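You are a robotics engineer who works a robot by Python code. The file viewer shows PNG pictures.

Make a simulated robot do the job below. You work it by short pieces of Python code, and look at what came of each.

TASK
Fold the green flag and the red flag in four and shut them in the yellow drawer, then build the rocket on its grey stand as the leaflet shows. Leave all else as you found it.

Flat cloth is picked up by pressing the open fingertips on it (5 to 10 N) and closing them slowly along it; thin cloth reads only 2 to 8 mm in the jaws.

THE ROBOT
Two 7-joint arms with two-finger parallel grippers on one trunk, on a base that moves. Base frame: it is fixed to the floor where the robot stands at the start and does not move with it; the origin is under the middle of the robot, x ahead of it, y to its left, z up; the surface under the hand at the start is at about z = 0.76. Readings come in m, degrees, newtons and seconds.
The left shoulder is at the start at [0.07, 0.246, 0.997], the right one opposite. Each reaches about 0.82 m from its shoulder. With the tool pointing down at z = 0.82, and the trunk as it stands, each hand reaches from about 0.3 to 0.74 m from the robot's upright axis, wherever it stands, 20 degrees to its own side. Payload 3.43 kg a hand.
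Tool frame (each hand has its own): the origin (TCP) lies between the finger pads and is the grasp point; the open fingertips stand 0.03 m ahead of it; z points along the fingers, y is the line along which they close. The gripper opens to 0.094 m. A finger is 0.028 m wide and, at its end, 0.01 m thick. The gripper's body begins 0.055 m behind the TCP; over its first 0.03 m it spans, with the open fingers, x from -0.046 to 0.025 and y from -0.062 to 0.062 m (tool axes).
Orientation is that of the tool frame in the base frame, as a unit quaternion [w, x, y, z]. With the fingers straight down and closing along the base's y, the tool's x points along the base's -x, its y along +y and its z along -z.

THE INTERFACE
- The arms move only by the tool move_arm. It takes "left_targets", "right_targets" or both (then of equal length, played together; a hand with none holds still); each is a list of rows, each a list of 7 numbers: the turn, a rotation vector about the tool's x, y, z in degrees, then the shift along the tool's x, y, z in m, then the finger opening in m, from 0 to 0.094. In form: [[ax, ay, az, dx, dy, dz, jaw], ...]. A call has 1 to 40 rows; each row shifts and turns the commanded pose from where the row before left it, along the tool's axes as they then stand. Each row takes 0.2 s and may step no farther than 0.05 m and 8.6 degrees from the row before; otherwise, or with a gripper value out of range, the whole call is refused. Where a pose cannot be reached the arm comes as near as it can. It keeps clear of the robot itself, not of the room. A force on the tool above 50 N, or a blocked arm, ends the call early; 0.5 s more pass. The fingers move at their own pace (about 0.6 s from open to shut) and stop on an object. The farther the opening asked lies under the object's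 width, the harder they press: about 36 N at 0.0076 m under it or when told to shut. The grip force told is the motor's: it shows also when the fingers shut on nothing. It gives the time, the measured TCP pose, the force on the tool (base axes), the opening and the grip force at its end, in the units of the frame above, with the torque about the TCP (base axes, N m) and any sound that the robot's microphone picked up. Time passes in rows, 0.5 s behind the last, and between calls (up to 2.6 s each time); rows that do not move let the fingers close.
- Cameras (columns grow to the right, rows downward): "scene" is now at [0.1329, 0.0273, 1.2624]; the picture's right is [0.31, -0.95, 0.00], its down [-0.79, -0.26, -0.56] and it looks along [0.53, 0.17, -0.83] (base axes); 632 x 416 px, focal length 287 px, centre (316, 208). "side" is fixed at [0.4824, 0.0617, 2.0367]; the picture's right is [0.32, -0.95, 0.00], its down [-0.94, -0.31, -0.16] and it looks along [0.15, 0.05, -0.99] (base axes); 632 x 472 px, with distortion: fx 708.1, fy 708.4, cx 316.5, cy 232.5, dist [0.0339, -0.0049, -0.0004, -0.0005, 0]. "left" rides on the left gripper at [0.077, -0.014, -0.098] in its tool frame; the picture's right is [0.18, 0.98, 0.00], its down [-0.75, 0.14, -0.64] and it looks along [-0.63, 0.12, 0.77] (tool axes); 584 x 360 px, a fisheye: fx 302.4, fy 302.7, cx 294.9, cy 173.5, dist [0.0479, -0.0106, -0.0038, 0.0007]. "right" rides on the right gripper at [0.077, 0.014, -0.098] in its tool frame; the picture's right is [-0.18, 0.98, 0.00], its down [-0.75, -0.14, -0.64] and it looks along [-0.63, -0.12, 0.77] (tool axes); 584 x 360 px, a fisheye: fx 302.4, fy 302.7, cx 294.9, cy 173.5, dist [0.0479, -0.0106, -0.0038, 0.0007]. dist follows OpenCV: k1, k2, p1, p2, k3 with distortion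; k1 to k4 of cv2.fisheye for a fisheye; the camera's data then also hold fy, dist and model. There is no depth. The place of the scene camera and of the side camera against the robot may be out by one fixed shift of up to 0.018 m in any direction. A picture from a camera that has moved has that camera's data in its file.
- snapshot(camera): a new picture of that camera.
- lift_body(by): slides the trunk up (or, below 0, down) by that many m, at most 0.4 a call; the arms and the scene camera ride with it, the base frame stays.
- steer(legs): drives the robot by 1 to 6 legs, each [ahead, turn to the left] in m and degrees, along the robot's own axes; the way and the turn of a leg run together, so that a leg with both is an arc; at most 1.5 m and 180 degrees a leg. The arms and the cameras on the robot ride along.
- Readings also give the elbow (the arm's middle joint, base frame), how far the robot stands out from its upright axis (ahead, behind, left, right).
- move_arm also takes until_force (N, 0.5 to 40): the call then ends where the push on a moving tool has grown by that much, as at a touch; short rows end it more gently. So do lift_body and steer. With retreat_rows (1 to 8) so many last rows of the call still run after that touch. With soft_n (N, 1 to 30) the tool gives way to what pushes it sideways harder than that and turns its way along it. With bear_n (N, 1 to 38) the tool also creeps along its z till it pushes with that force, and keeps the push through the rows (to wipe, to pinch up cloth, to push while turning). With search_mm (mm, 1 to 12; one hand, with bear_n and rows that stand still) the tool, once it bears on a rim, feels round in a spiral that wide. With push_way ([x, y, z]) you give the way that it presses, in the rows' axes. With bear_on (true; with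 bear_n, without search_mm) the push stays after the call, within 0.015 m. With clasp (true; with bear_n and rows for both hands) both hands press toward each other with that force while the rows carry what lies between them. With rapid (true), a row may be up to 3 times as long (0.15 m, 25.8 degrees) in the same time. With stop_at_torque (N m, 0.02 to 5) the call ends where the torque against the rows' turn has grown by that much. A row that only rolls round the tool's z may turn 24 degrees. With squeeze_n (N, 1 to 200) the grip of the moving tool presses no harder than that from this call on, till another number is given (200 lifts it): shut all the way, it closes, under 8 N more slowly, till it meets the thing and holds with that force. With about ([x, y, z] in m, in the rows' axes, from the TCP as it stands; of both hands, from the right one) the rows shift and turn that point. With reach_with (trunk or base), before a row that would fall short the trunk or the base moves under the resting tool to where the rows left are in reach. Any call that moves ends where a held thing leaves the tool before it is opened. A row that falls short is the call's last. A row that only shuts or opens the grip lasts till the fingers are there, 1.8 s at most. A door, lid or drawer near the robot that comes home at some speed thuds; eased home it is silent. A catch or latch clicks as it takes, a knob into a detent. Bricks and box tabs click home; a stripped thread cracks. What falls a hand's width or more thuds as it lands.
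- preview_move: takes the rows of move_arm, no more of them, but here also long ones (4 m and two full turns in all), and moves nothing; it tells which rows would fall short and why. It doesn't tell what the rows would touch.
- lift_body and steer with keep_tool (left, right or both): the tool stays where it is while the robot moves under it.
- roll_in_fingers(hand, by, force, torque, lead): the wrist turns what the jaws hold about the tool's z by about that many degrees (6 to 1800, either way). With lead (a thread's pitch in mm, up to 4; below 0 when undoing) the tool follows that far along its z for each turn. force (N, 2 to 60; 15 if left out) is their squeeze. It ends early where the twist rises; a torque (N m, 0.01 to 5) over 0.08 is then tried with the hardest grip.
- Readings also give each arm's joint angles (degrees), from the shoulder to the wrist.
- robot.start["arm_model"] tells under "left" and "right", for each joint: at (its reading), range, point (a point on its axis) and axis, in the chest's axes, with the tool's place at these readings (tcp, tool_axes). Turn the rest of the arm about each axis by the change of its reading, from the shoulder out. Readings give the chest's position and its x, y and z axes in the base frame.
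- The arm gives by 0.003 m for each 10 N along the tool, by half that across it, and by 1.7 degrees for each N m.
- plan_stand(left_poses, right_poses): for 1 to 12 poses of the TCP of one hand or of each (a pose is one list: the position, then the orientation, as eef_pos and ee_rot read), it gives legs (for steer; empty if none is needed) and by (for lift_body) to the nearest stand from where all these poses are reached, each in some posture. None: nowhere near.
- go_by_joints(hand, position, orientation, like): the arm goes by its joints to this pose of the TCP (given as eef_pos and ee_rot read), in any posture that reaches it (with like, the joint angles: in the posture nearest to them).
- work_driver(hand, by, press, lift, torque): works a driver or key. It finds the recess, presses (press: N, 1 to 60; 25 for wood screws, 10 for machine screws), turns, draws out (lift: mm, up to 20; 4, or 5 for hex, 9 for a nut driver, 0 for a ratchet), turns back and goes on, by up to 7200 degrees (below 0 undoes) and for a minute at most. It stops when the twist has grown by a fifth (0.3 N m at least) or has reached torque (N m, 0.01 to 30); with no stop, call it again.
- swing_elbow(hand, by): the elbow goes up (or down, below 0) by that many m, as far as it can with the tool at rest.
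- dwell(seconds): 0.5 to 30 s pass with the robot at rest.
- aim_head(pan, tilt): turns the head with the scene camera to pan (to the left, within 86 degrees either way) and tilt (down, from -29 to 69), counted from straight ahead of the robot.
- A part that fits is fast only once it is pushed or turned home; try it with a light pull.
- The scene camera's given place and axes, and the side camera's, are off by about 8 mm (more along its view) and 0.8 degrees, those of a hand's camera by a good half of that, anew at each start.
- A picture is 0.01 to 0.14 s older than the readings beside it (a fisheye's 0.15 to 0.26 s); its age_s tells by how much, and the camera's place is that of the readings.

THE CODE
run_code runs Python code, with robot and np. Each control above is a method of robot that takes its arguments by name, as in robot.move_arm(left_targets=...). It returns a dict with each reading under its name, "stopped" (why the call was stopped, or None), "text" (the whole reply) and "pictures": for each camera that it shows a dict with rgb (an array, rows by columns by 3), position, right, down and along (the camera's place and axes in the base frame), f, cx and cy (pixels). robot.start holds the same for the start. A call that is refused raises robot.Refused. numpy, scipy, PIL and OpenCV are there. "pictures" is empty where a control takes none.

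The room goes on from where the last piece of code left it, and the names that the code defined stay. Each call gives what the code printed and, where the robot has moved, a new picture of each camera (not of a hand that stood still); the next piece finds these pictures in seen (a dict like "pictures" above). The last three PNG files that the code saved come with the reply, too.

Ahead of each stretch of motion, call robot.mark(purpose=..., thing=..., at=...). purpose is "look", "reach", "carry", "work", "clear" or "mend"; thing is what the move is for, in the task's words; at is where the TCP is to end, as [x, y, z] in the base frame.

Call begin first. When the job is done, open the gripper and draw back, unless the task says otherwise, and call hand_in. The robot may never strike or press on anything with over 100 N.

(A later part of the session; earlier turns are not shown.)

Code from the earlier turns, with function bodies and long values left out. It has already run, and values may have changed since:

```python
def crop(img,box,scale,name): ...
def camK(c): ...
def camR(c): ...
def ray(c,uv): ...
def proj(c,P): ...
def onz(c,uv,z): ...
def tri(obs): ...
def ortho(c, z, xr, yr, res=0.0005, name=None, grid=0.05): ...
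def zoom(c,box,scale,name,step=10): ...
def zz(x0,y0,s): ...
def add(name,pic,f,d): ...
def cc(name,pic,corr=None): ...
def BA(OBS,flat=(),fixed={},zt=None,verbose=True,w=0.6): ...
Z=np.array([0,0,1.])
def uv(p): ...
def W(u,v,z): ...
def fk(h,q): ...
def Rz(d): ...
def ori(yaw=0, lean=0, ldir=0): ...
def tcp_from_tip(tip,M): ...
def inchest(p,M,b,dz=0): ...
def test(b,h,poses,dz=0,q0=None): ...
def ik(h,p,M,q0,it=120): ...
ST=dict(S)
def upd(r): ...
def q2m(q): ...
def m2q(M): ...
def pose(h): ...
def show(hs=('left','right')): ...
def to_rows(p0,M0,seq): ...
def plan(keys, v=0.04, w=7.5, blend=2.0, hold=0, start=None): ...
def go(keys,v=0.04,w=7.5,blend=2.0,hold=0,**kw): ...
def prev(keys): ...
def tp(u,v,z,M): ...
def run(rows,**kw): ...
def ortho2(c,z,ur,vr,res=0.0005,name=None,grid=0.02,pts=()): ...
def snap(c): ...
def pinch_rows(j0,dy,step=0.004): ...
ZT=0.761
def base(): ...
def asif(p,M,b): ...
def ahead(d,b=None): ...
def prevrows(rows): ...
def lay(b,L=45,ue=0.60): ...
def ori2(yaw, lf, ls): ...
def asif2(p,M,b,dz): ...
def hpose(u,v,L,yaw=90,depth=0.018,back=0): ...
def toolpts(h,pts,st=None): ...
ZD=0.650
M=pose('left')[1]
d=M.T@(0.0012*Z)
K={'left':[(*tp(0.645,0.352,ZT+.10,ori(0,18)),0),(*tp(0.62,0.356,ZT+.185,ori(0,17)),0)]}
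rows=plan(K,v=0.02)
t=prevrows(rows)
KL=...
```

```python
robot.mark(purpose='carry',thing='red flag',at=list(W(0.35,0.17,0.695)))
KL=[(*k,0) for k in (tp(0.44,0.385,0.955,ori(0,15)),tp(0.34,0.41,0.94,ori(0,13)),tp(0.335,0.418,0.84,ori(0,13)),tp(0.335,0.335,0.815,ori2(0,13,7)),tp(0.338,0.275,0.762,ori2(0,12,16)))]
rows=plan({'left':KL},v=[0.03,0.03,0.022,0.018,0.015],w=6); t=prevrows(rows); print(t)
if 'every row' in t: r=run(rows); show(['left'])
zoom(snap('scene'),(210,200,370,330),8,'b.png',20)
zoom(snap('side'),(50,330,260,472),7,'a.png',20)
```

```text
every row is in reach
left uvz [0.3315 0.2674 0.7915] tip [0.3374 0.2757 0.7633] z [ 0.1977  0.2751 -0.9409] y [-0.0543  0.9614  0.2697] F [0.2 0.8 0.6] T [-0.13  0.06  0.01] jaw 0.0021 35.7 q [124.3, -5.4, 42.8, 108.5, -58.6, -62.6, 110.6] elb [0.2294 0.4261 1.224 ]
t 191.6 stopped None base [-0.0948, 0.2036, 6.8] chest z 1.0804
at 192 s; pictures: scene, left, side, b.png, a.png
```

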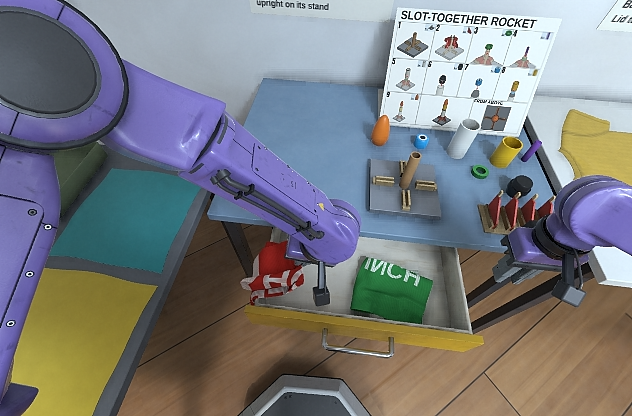

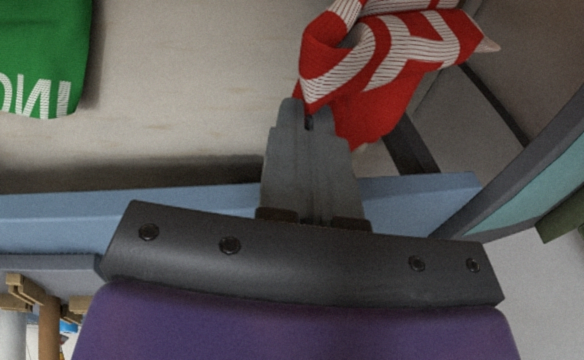

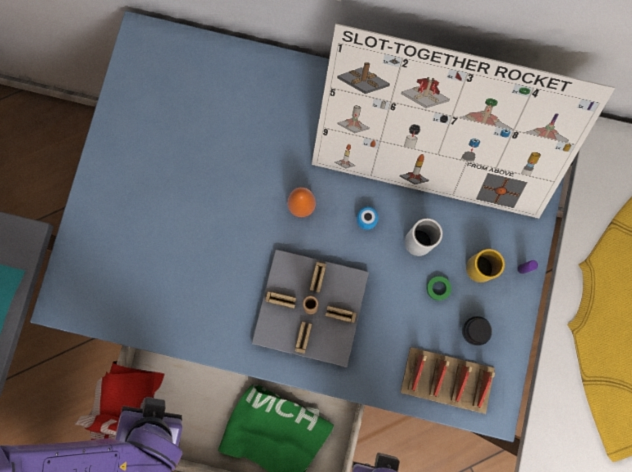

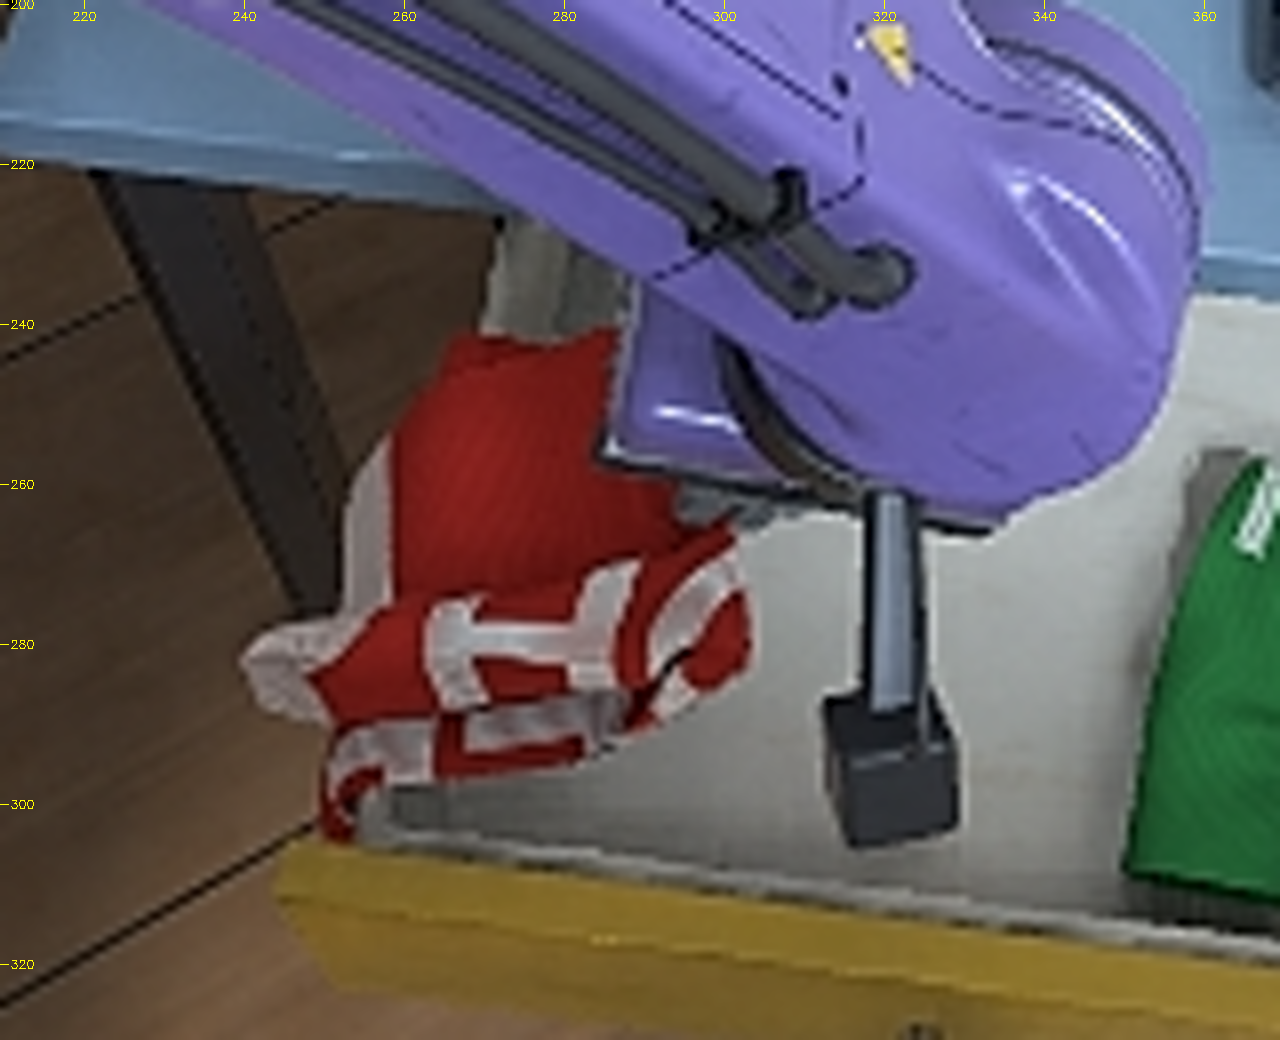

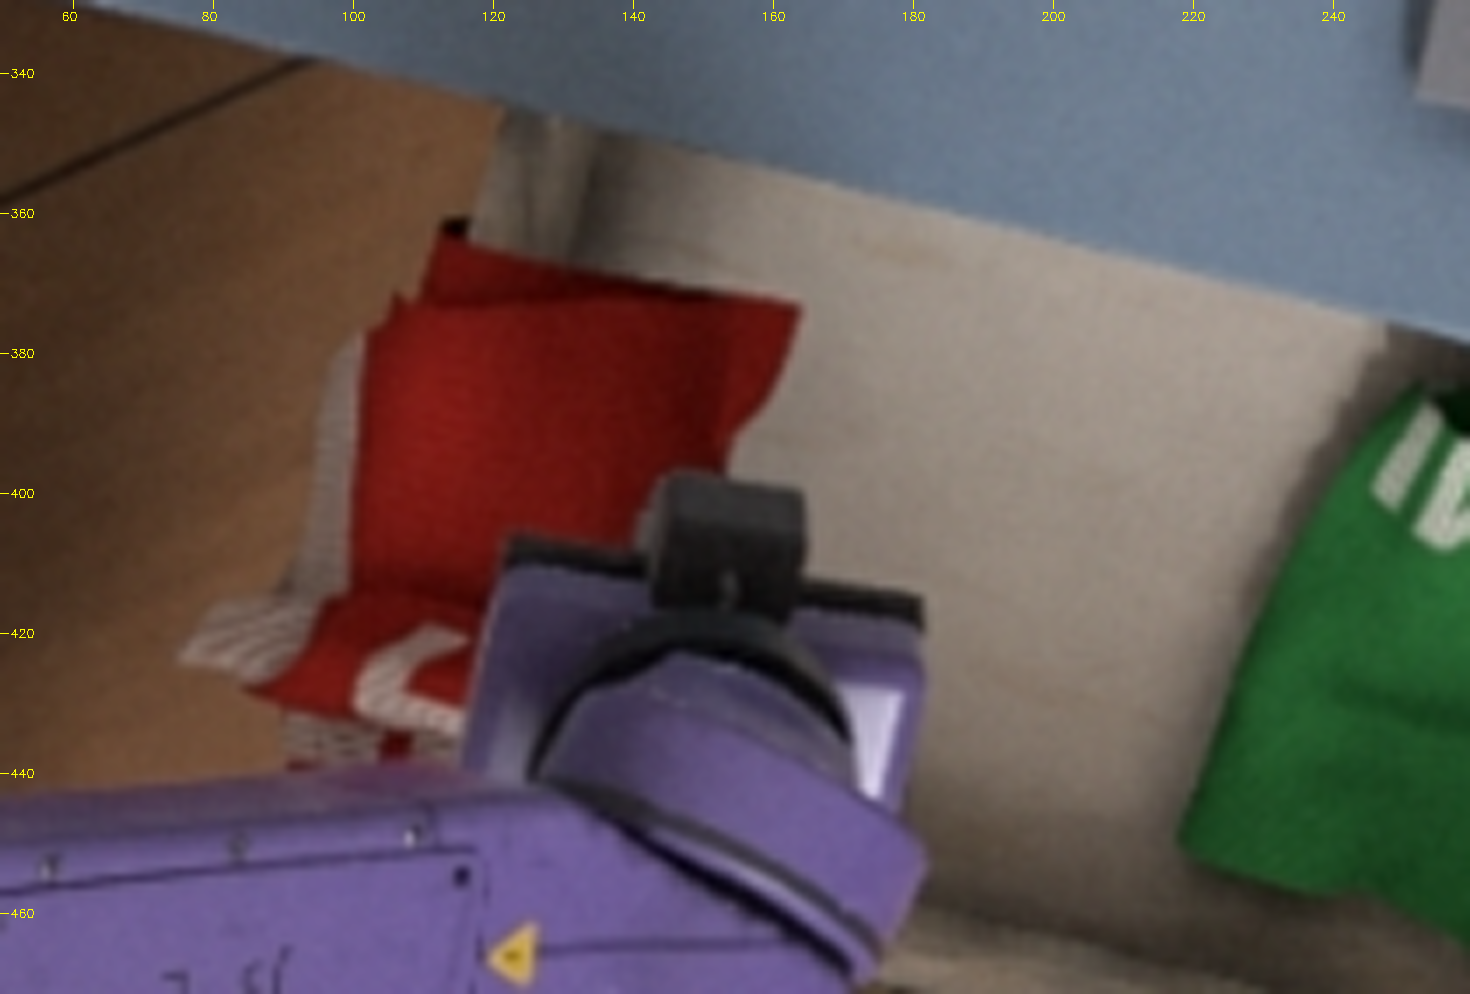

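```python
KL=[(*k,0) for k in (tp(0.352,0.225,0.705,ori2(0,10,24)),tp(0.356,0.195,ZD+0.025,ori2(0,8,30)),tp(0.357,0.172,ZD+0.016,ori2(0,7,33)))]
rows=plan({'left':KL},v=0.012,w=5); t=prevrows(rows); print(t)
if 'every row' in t: r=run(rows); show(['left'])
zoom(snap('scene'),(230,215,390,330),8,'b.png',20)
ortho2(cc('side',snap('side')),0.66,(0.22,0.44),(0.1,0.4),0.00025,'a.png')
zoom(snap('left'),(240,0,500,220),5,'c.png',20)
```

```text
every row is in reach
left uvz [0.3547 0.156  0.6906] tip [0.3578 0.1723 0.6657] z [ 0.1019  0.5459 -0.8316] y [-0.0684  0.8379  0.5416] F [-0.5  1.1  1.1] T [-0.24 -0.    0.  ] jaw 0.0021 35.8 q [65.7, -20.4, 74.2, 50.5, -74.0, -126.4, 121.7] elb [0.2193 0.3446 0.966 ]
t 196.7 stopped None base [-0.0948, 0.2036, 6.8] chest z 1.0807
at 197 s; pictures: scene, left, side, b.png, a.png, c.png
```

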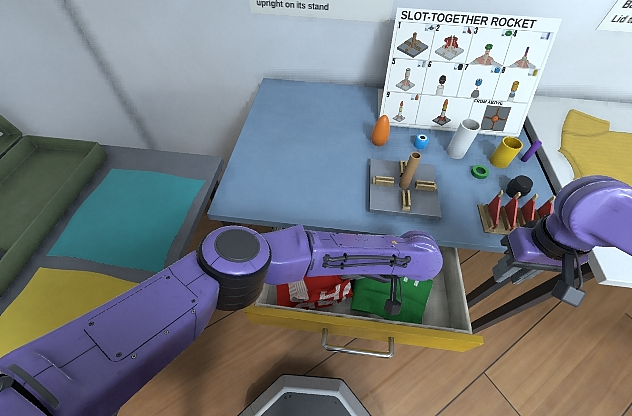

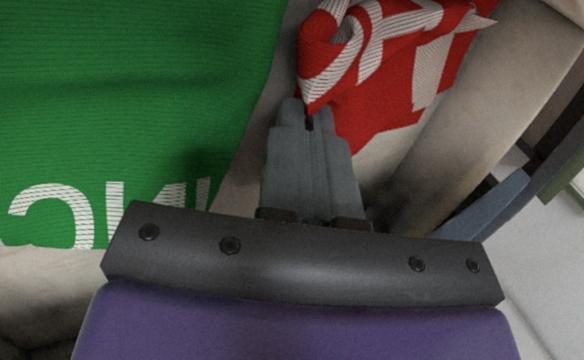

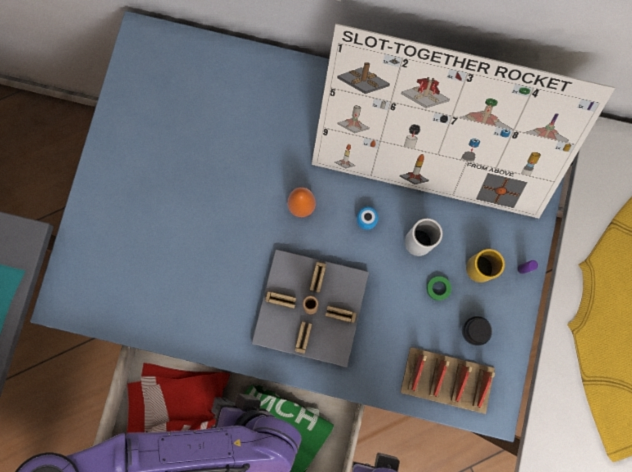

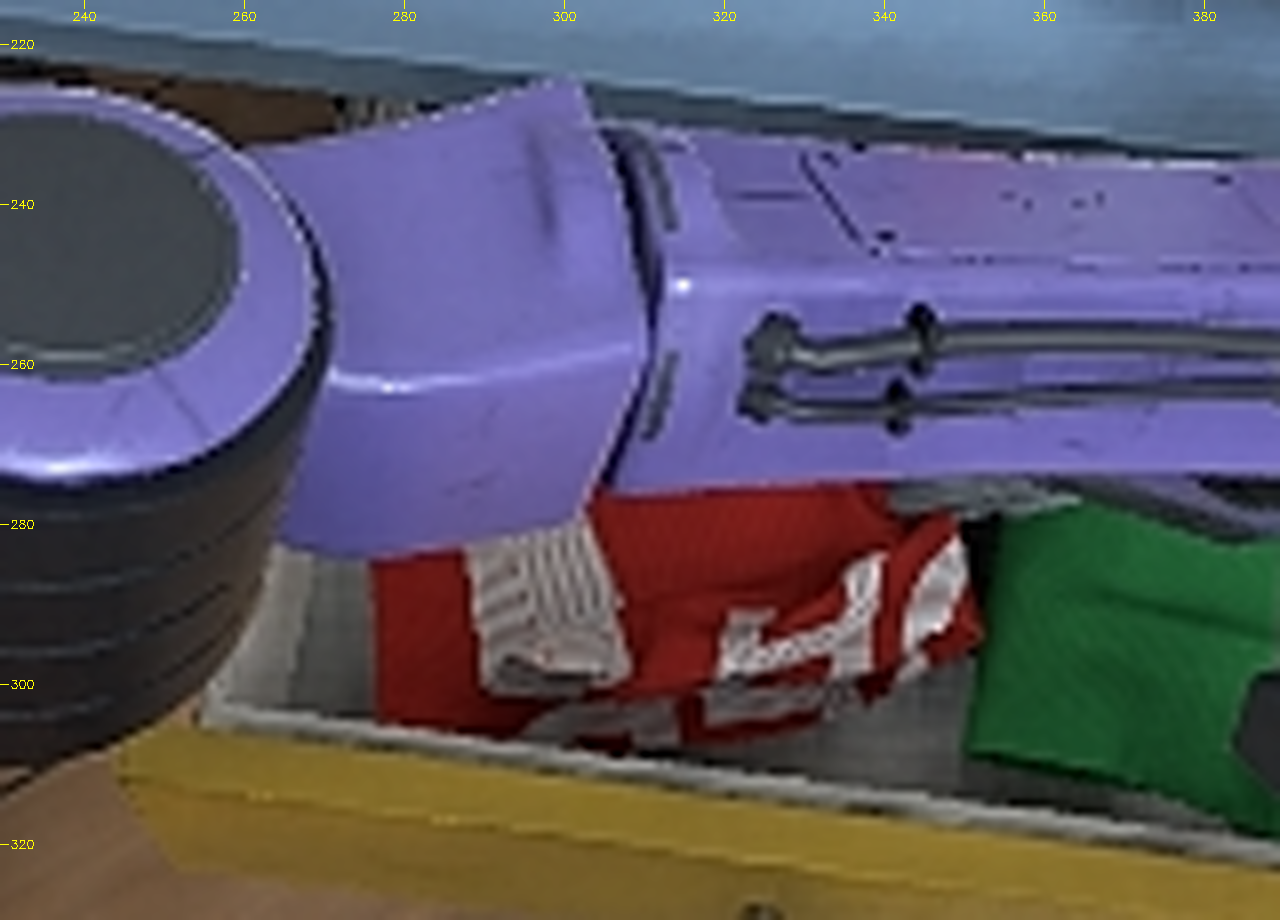

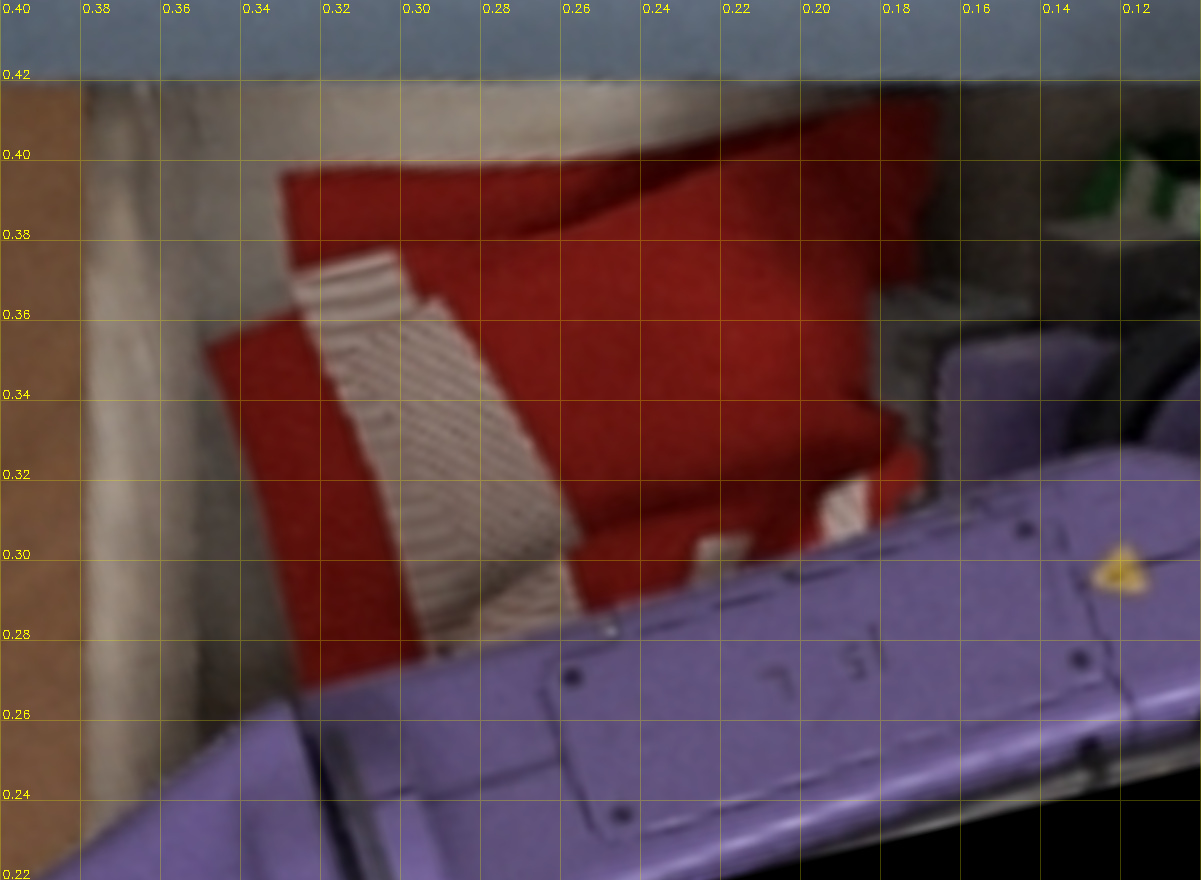

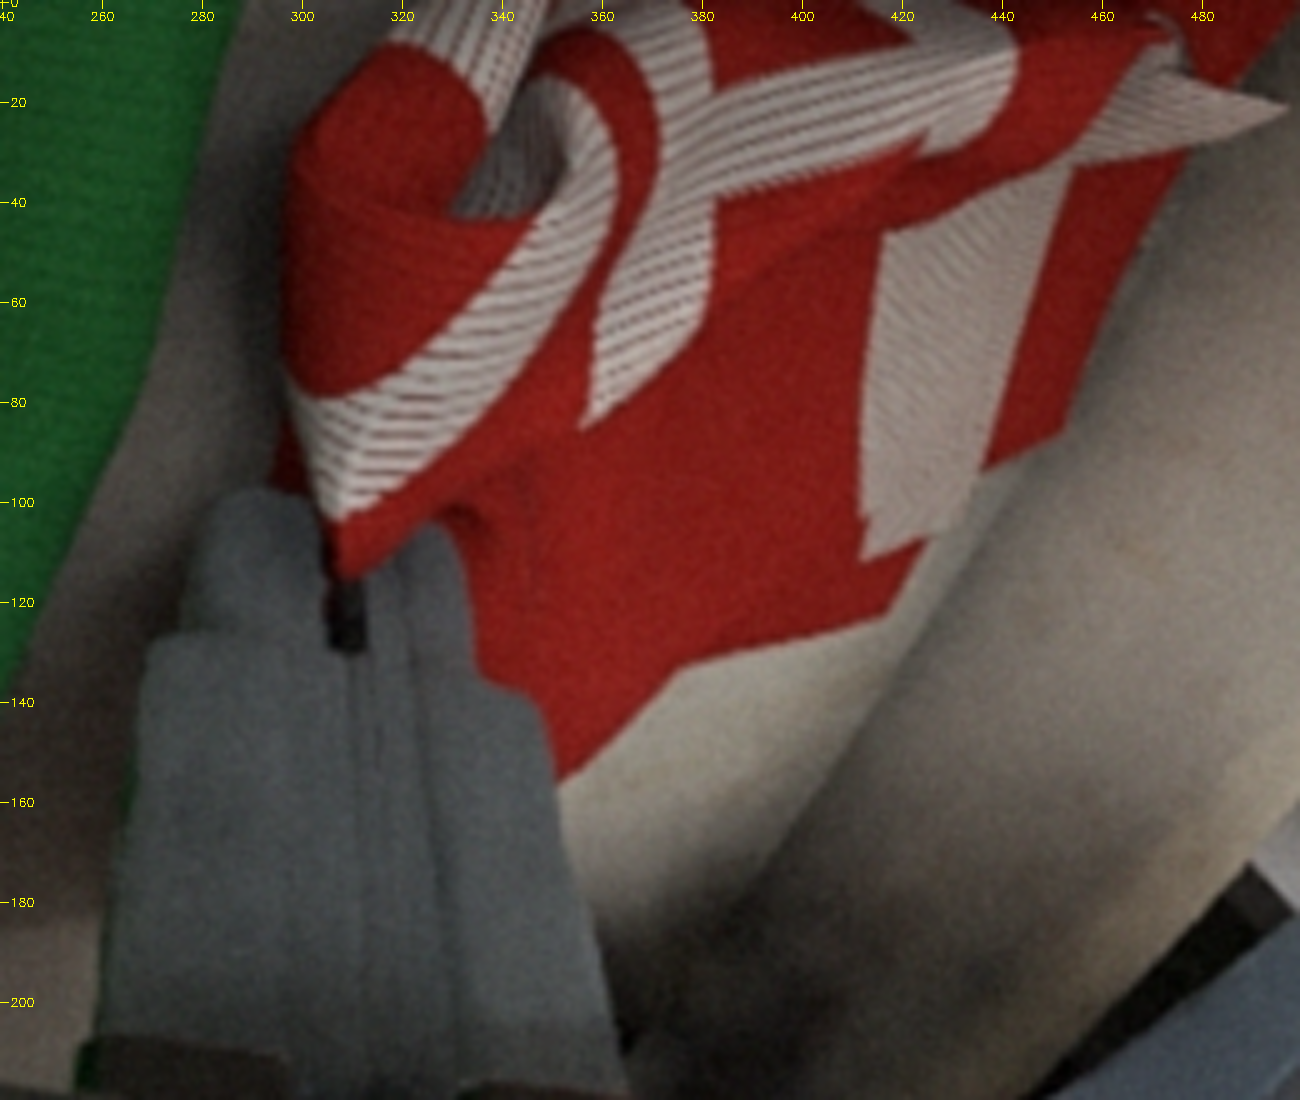

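```python
robot.mark(purpose='mend',thing='red flag',at=list(W(0.34,0.41,0.89)))
KL=[(*k,0) for k in (tp(0.354,0.225,0.735,ori2(0,11,20)),tp(0.35,0.30,0.84,ori2(0,17,5)),tp(0.349,0.345,0.91,ori(0,20)),tp(0.349,0.42,0.905,ori(0,20)),tp(0.349,0.42,0.85,ori(0,20)))]
rows=plan({'left':KL},v=[0.02,0.025,0.025,0.025,0.02],w=6,hold=2); t=prevrows(rows); print(t)
if 'every row' in t: r=run(rows); show(['left'])
zoom(snap('scene'),(170,190,330,330),8,'b.png',20)
zoom(snap('side'),(0,320,210,472),7,'a.png',20)
```

```text
every row is in reach
  >> left_mean force: [0.55, 0.77, 0.53] | right_mean force: [-0.37, -0.32, -0.24]
left uvz [0.3386 0.4194 0.8788] tip [0.3489 0.4196 0.8506] z [ 0.3413  0.0067 -0.9399] y [0.0003 1.     0.0072] F [0.1 0.8 0.8] T [-0.1   0.07 -0.01] jaw 0.0021 35.5 q [72.8, 63.6, 103.0, 134.5, -82.9, -104.0, 99.6] elb [0.1166 0.7143 1.04  ]
t 201.6 stopped None base [-0.0948, 0.2036, 6.8] chest z 1.0797
at 202 s; pictures: scene, left, side, b.png, a.png
```

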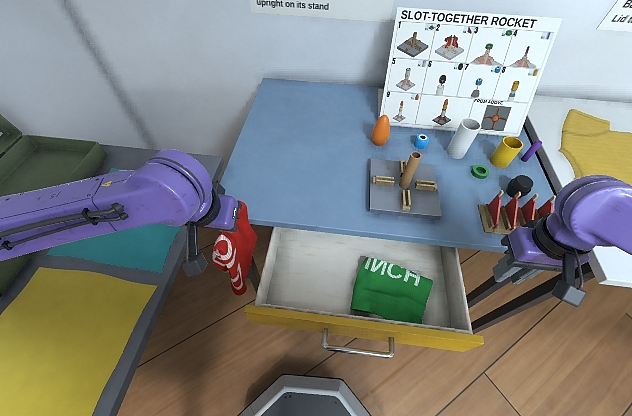

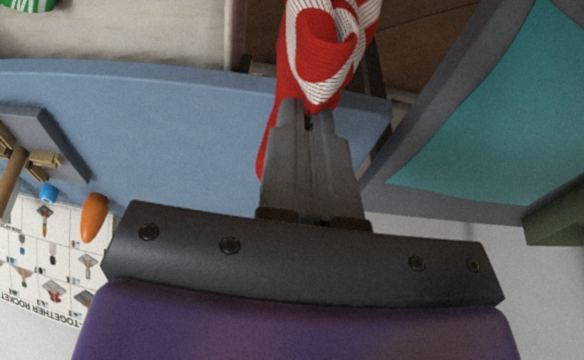

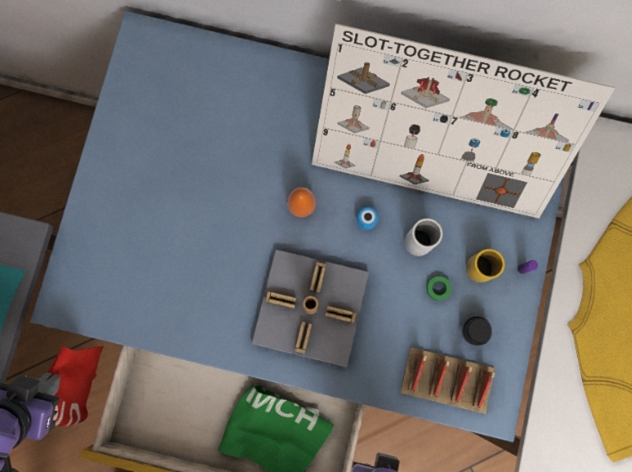

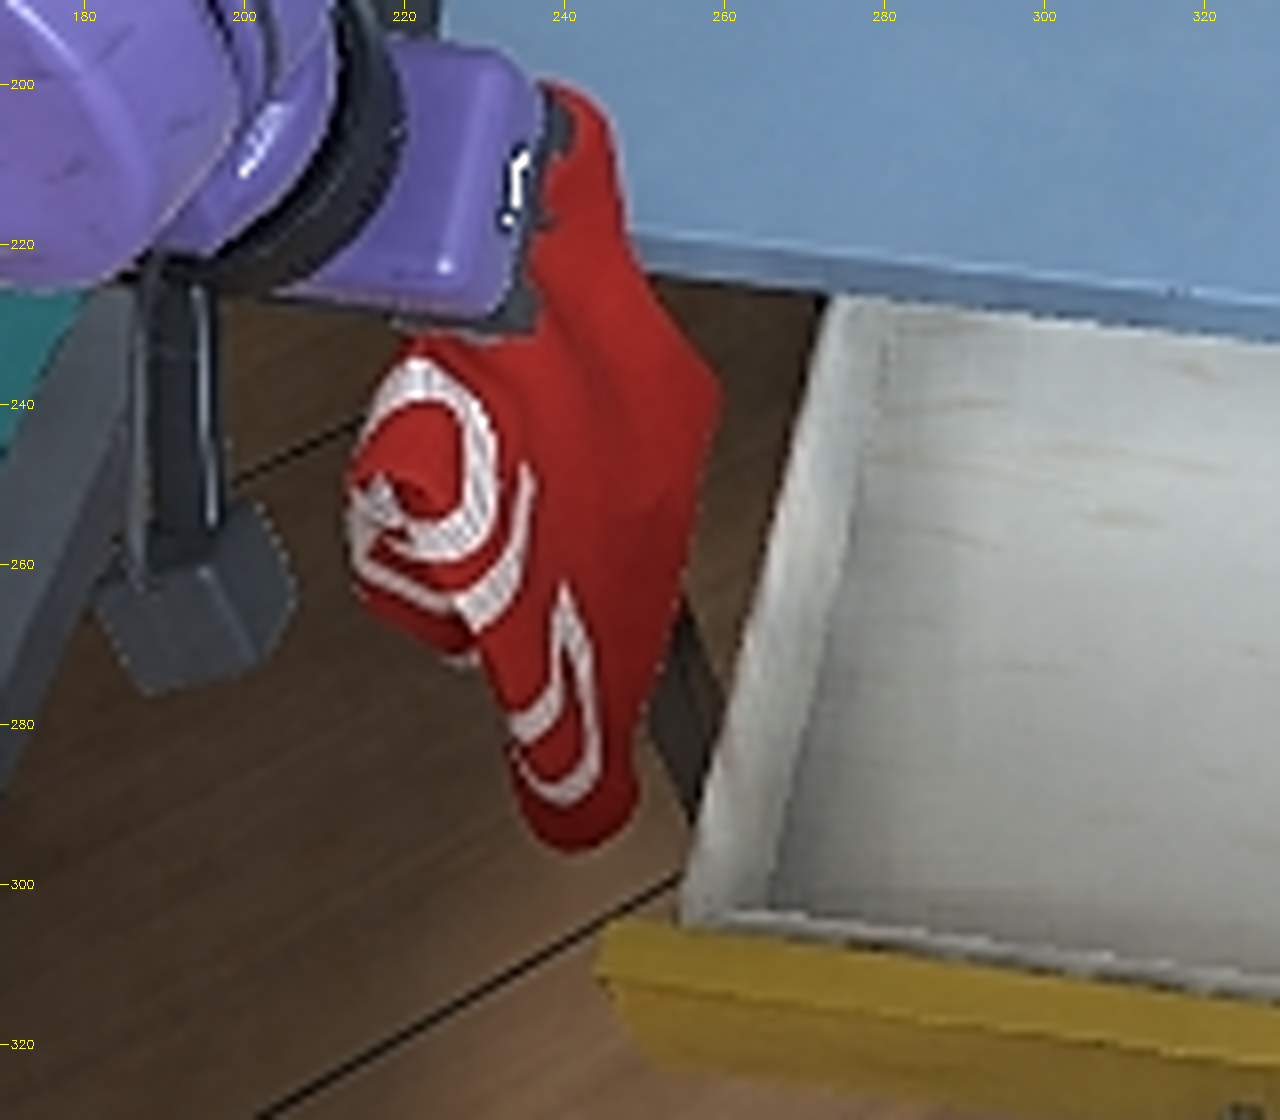

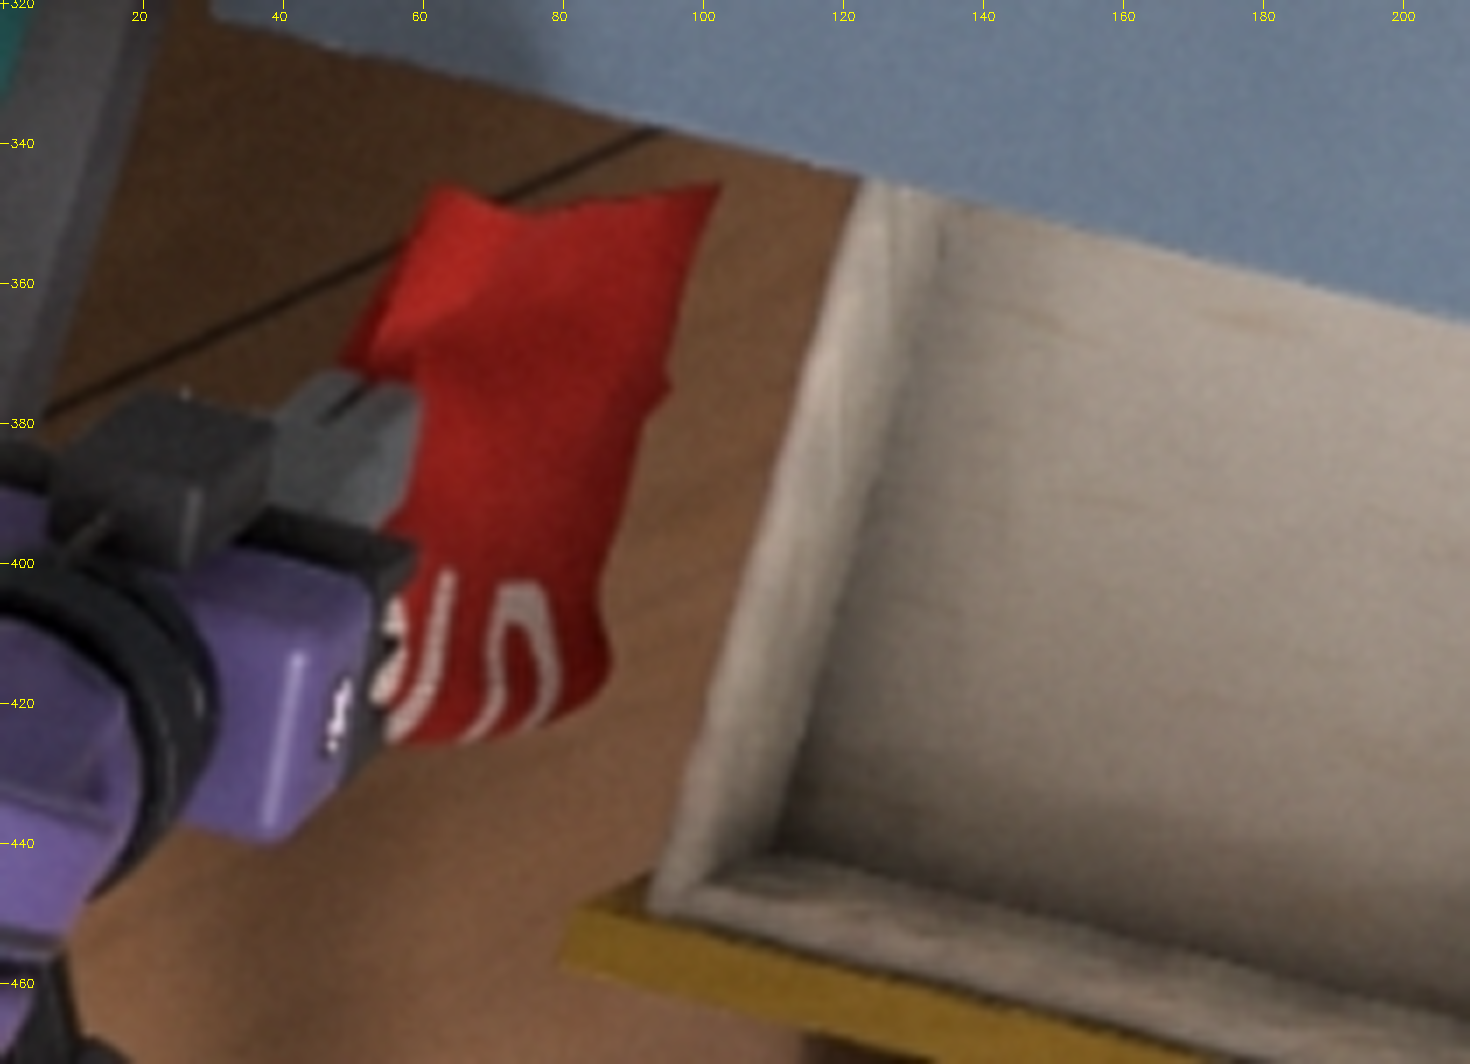

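```python
robot.mark(purpose='carry',thing='red flag',at=list(W(0.35,0.15,0.695)))
KL=[(*k,0) for k in (tp(0.347,0.335,0.82,ori2(0,20,7)),tp(0.348,0.275,0.765,ori2(0,18,16)),tp(0.35,0.225,0.708,ori2(0,14,24)),tp(0.352,0.192,ZD+0.026,ori2(0,10,30)),tp(0.353,0.165,ZD+0.017,ori2(0,8,33)))]
rows=plan({'left':KL},v=[0.018,0.015,0.013,0.012,0.01],w=5); t=prevrows(rows); print(t)
if 'every row' in t: r=run(rows); show(['left'])
zoom(snap('scene'),(230,215,390,330),8,'b.png',20)
ortho2(cc('side',snap('side')),0.66,(0.22,0.44),(0.1,0.4),0.00025,'a.png')
zoom(snap('left'),(240,0,500,220),5,'c.png',20)
```

```text
every row is in reach
left uvz [0.3498 0.148  0.6936] tip [0.3533 0.1641 0.6685] z [ 0.1174  0.5368 -0.8355] y [-0.0784  0.8437  0.5311] F [0.3 1.5 1.6] T [-0.29  0.1   0.04] jaw 0.0021 36.1 q [63.5, -20.2, 77.7, 51.7, -77.3, -129.0, 124.1] elb [0.2163 0.3448 0.959 ]
t 208.2 stopped None base [-0.0948, 0.2036, 6.8] chest z 1.0808
at 208 s; pictures: scene, left, side, b.png, a.png, c.png
```

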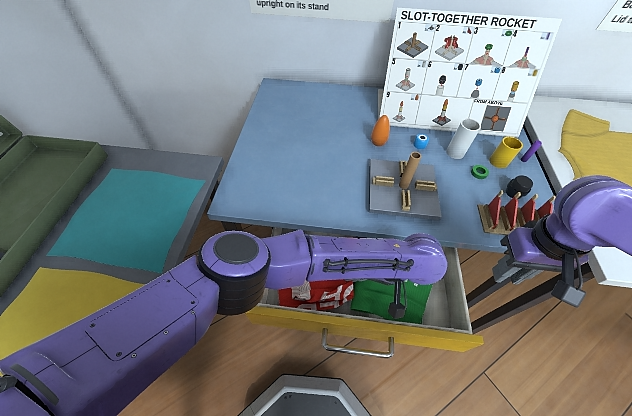

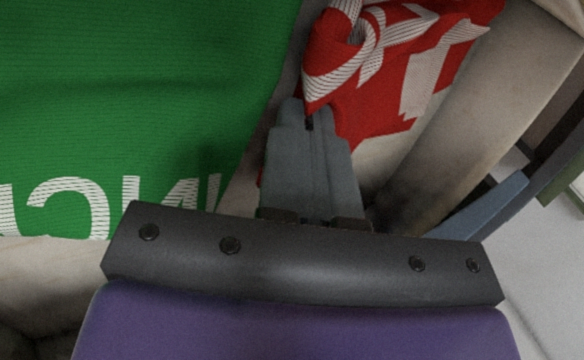

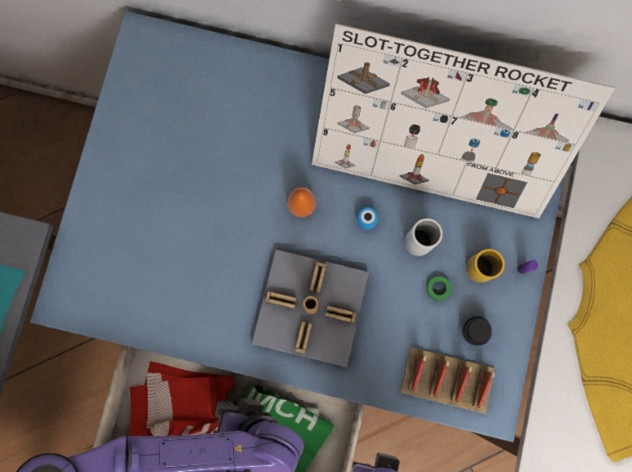

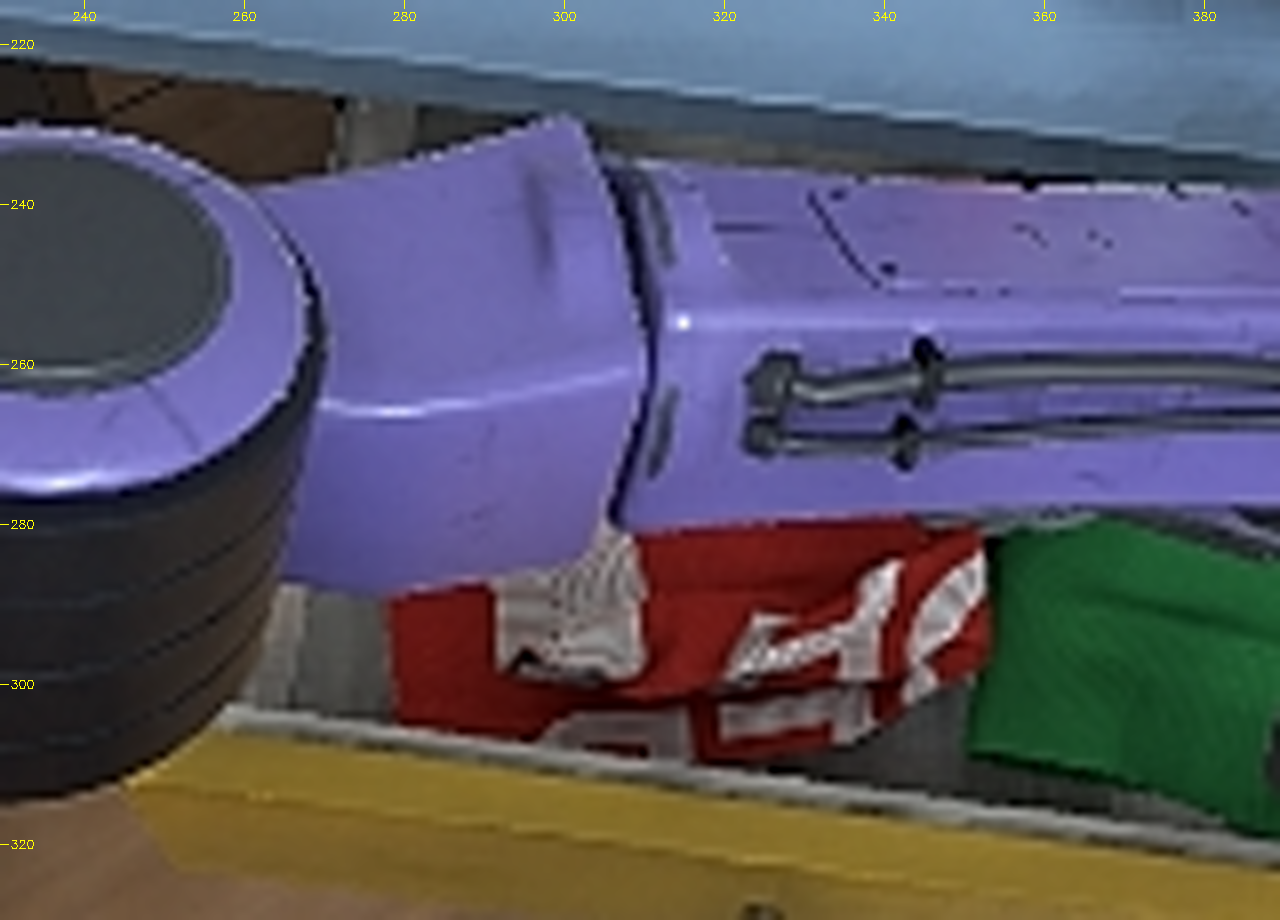

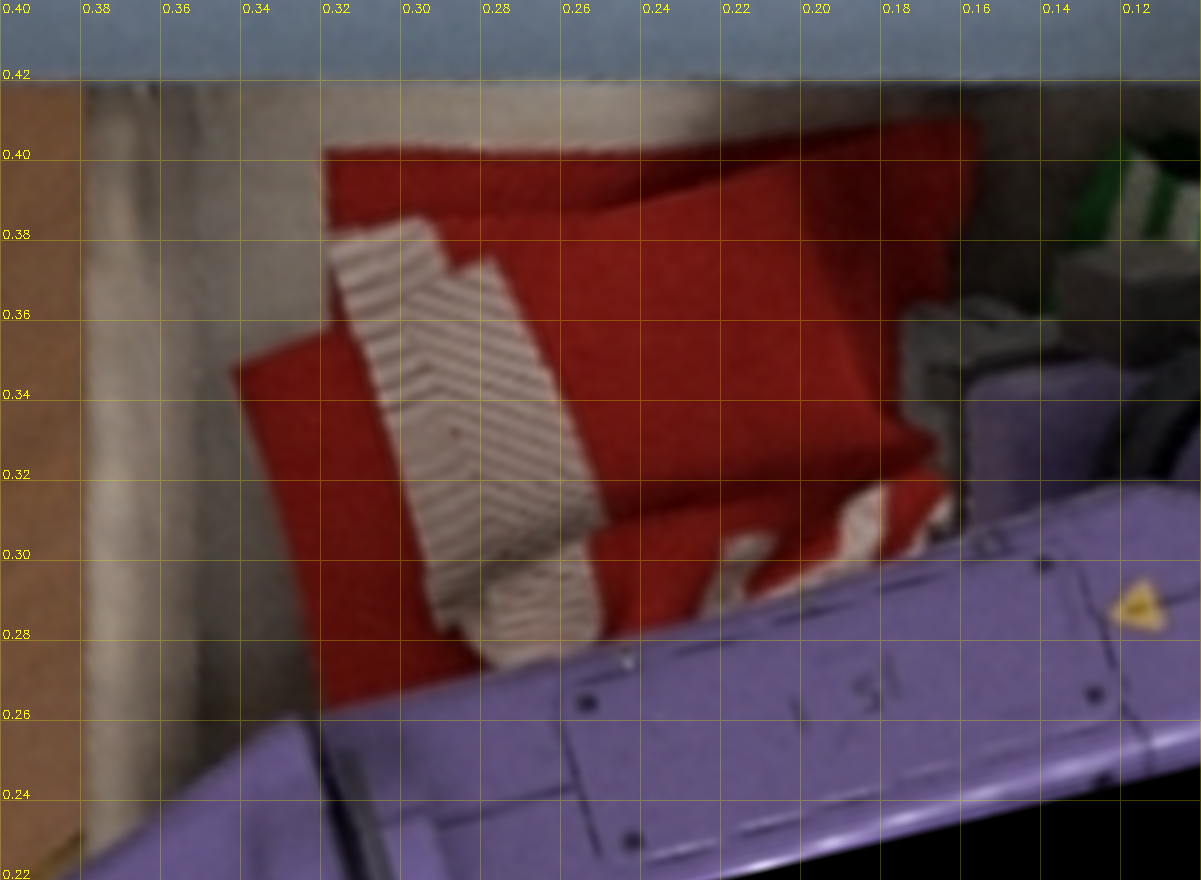

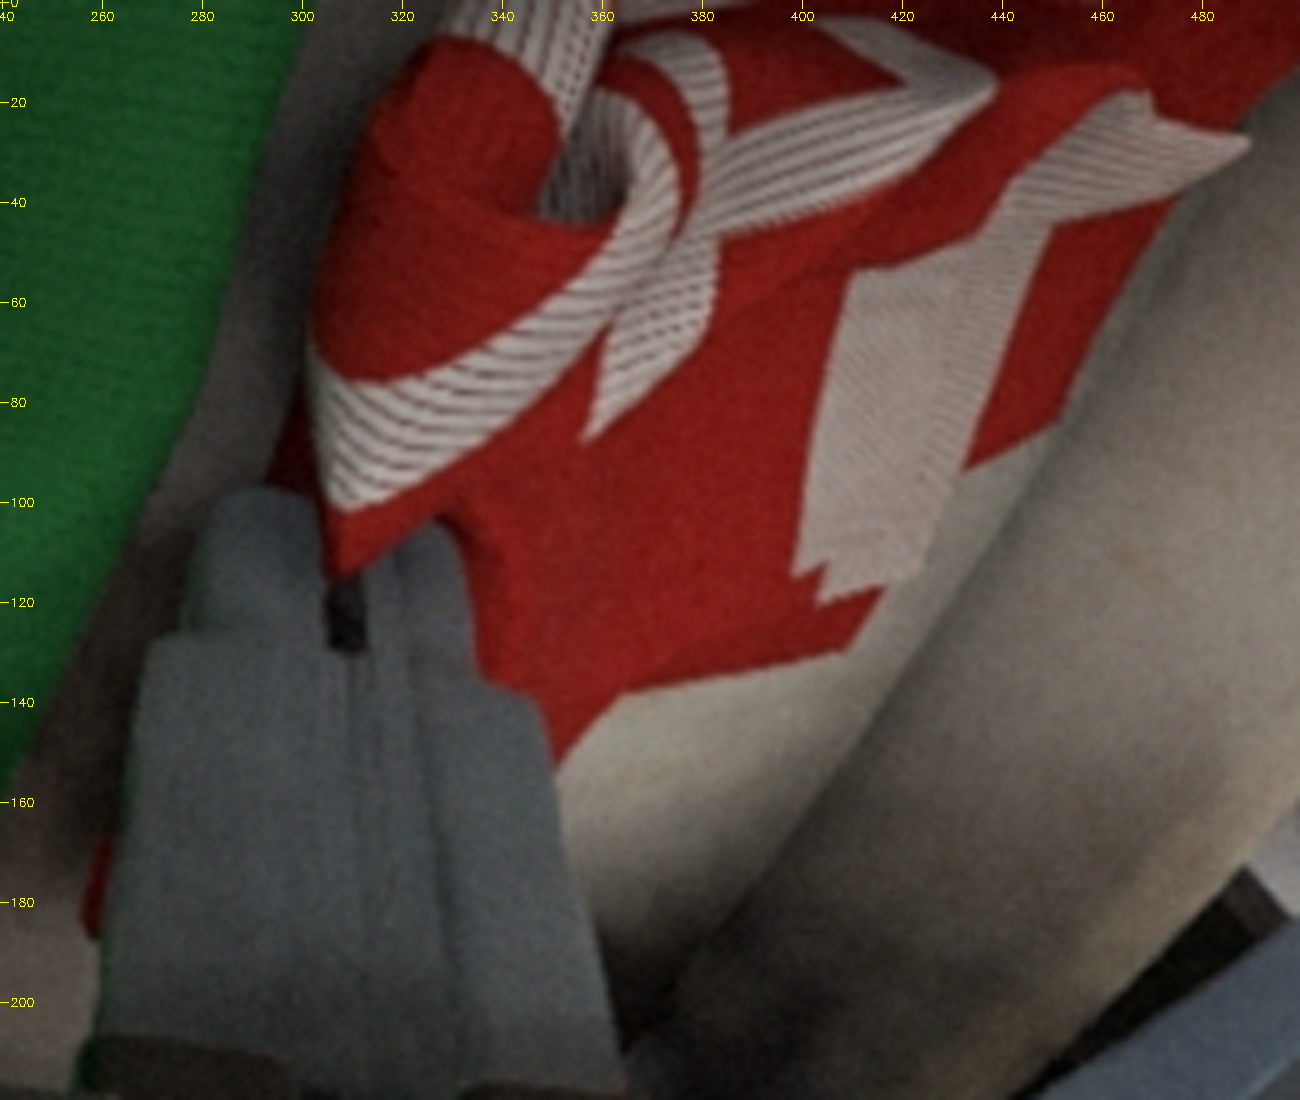

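```python
robot.mark(purpose='clear',thing='red flag',at=list(W(0.34,0.33,0.83)))
r=run({'left':[[0,0,0,0,0.003,0,0.011],[0,0,0,0,0.003,0,0.02],[0,0,0,0,0,0,0.02]]})
p,M=pose('left')
K={'left':[(p-0.03*M[:,2]+0.012*Z,M,0.024),(*tp(0.345,0.19,0.77,ori2(0,5,18)),0.03),(*tp(0.335,0.36,0.82,ori(-35,0)),0.04),(*tp(0.335,0.43,0.83,ori(-60,0)),0.05)]}
rows=plan(K,v=[0.012,0.03,0.04,0.04]); t=prevrows(rows); print(t)
if 'every row' in t: r=run(rows); show(['left'])
zoom(snap('scene'),(250,225,400,325),10,'b.png',20)
ortho2(cc('side',snap('side')),0.655,(0.22,0.44),(0.1,0.4),0.00025,'a.png')
```

```text
every row is in reach
left uvz [0.3349 0.4302 0.8599] tip [0.335  0.4302 0.8299] z [ 0.0017 -0.0011 -1.    ] y [0.868  0.4965 0.0009] F [0.  0.5 1.3] T [-0.09 -0.02 -0.01] jaw 0.0501 0.0 q [55.1, 54.5, 122.5, 121.6, -59.4, -128.2, 42.6] elb [0.1319 0.6901 0.986 ]
t 212.9 stopped None base [-0.0948, 0.2036, 6.8] chest z 1.0801
at 213 s; pictures: scene, left, side, b.png, a.png
```

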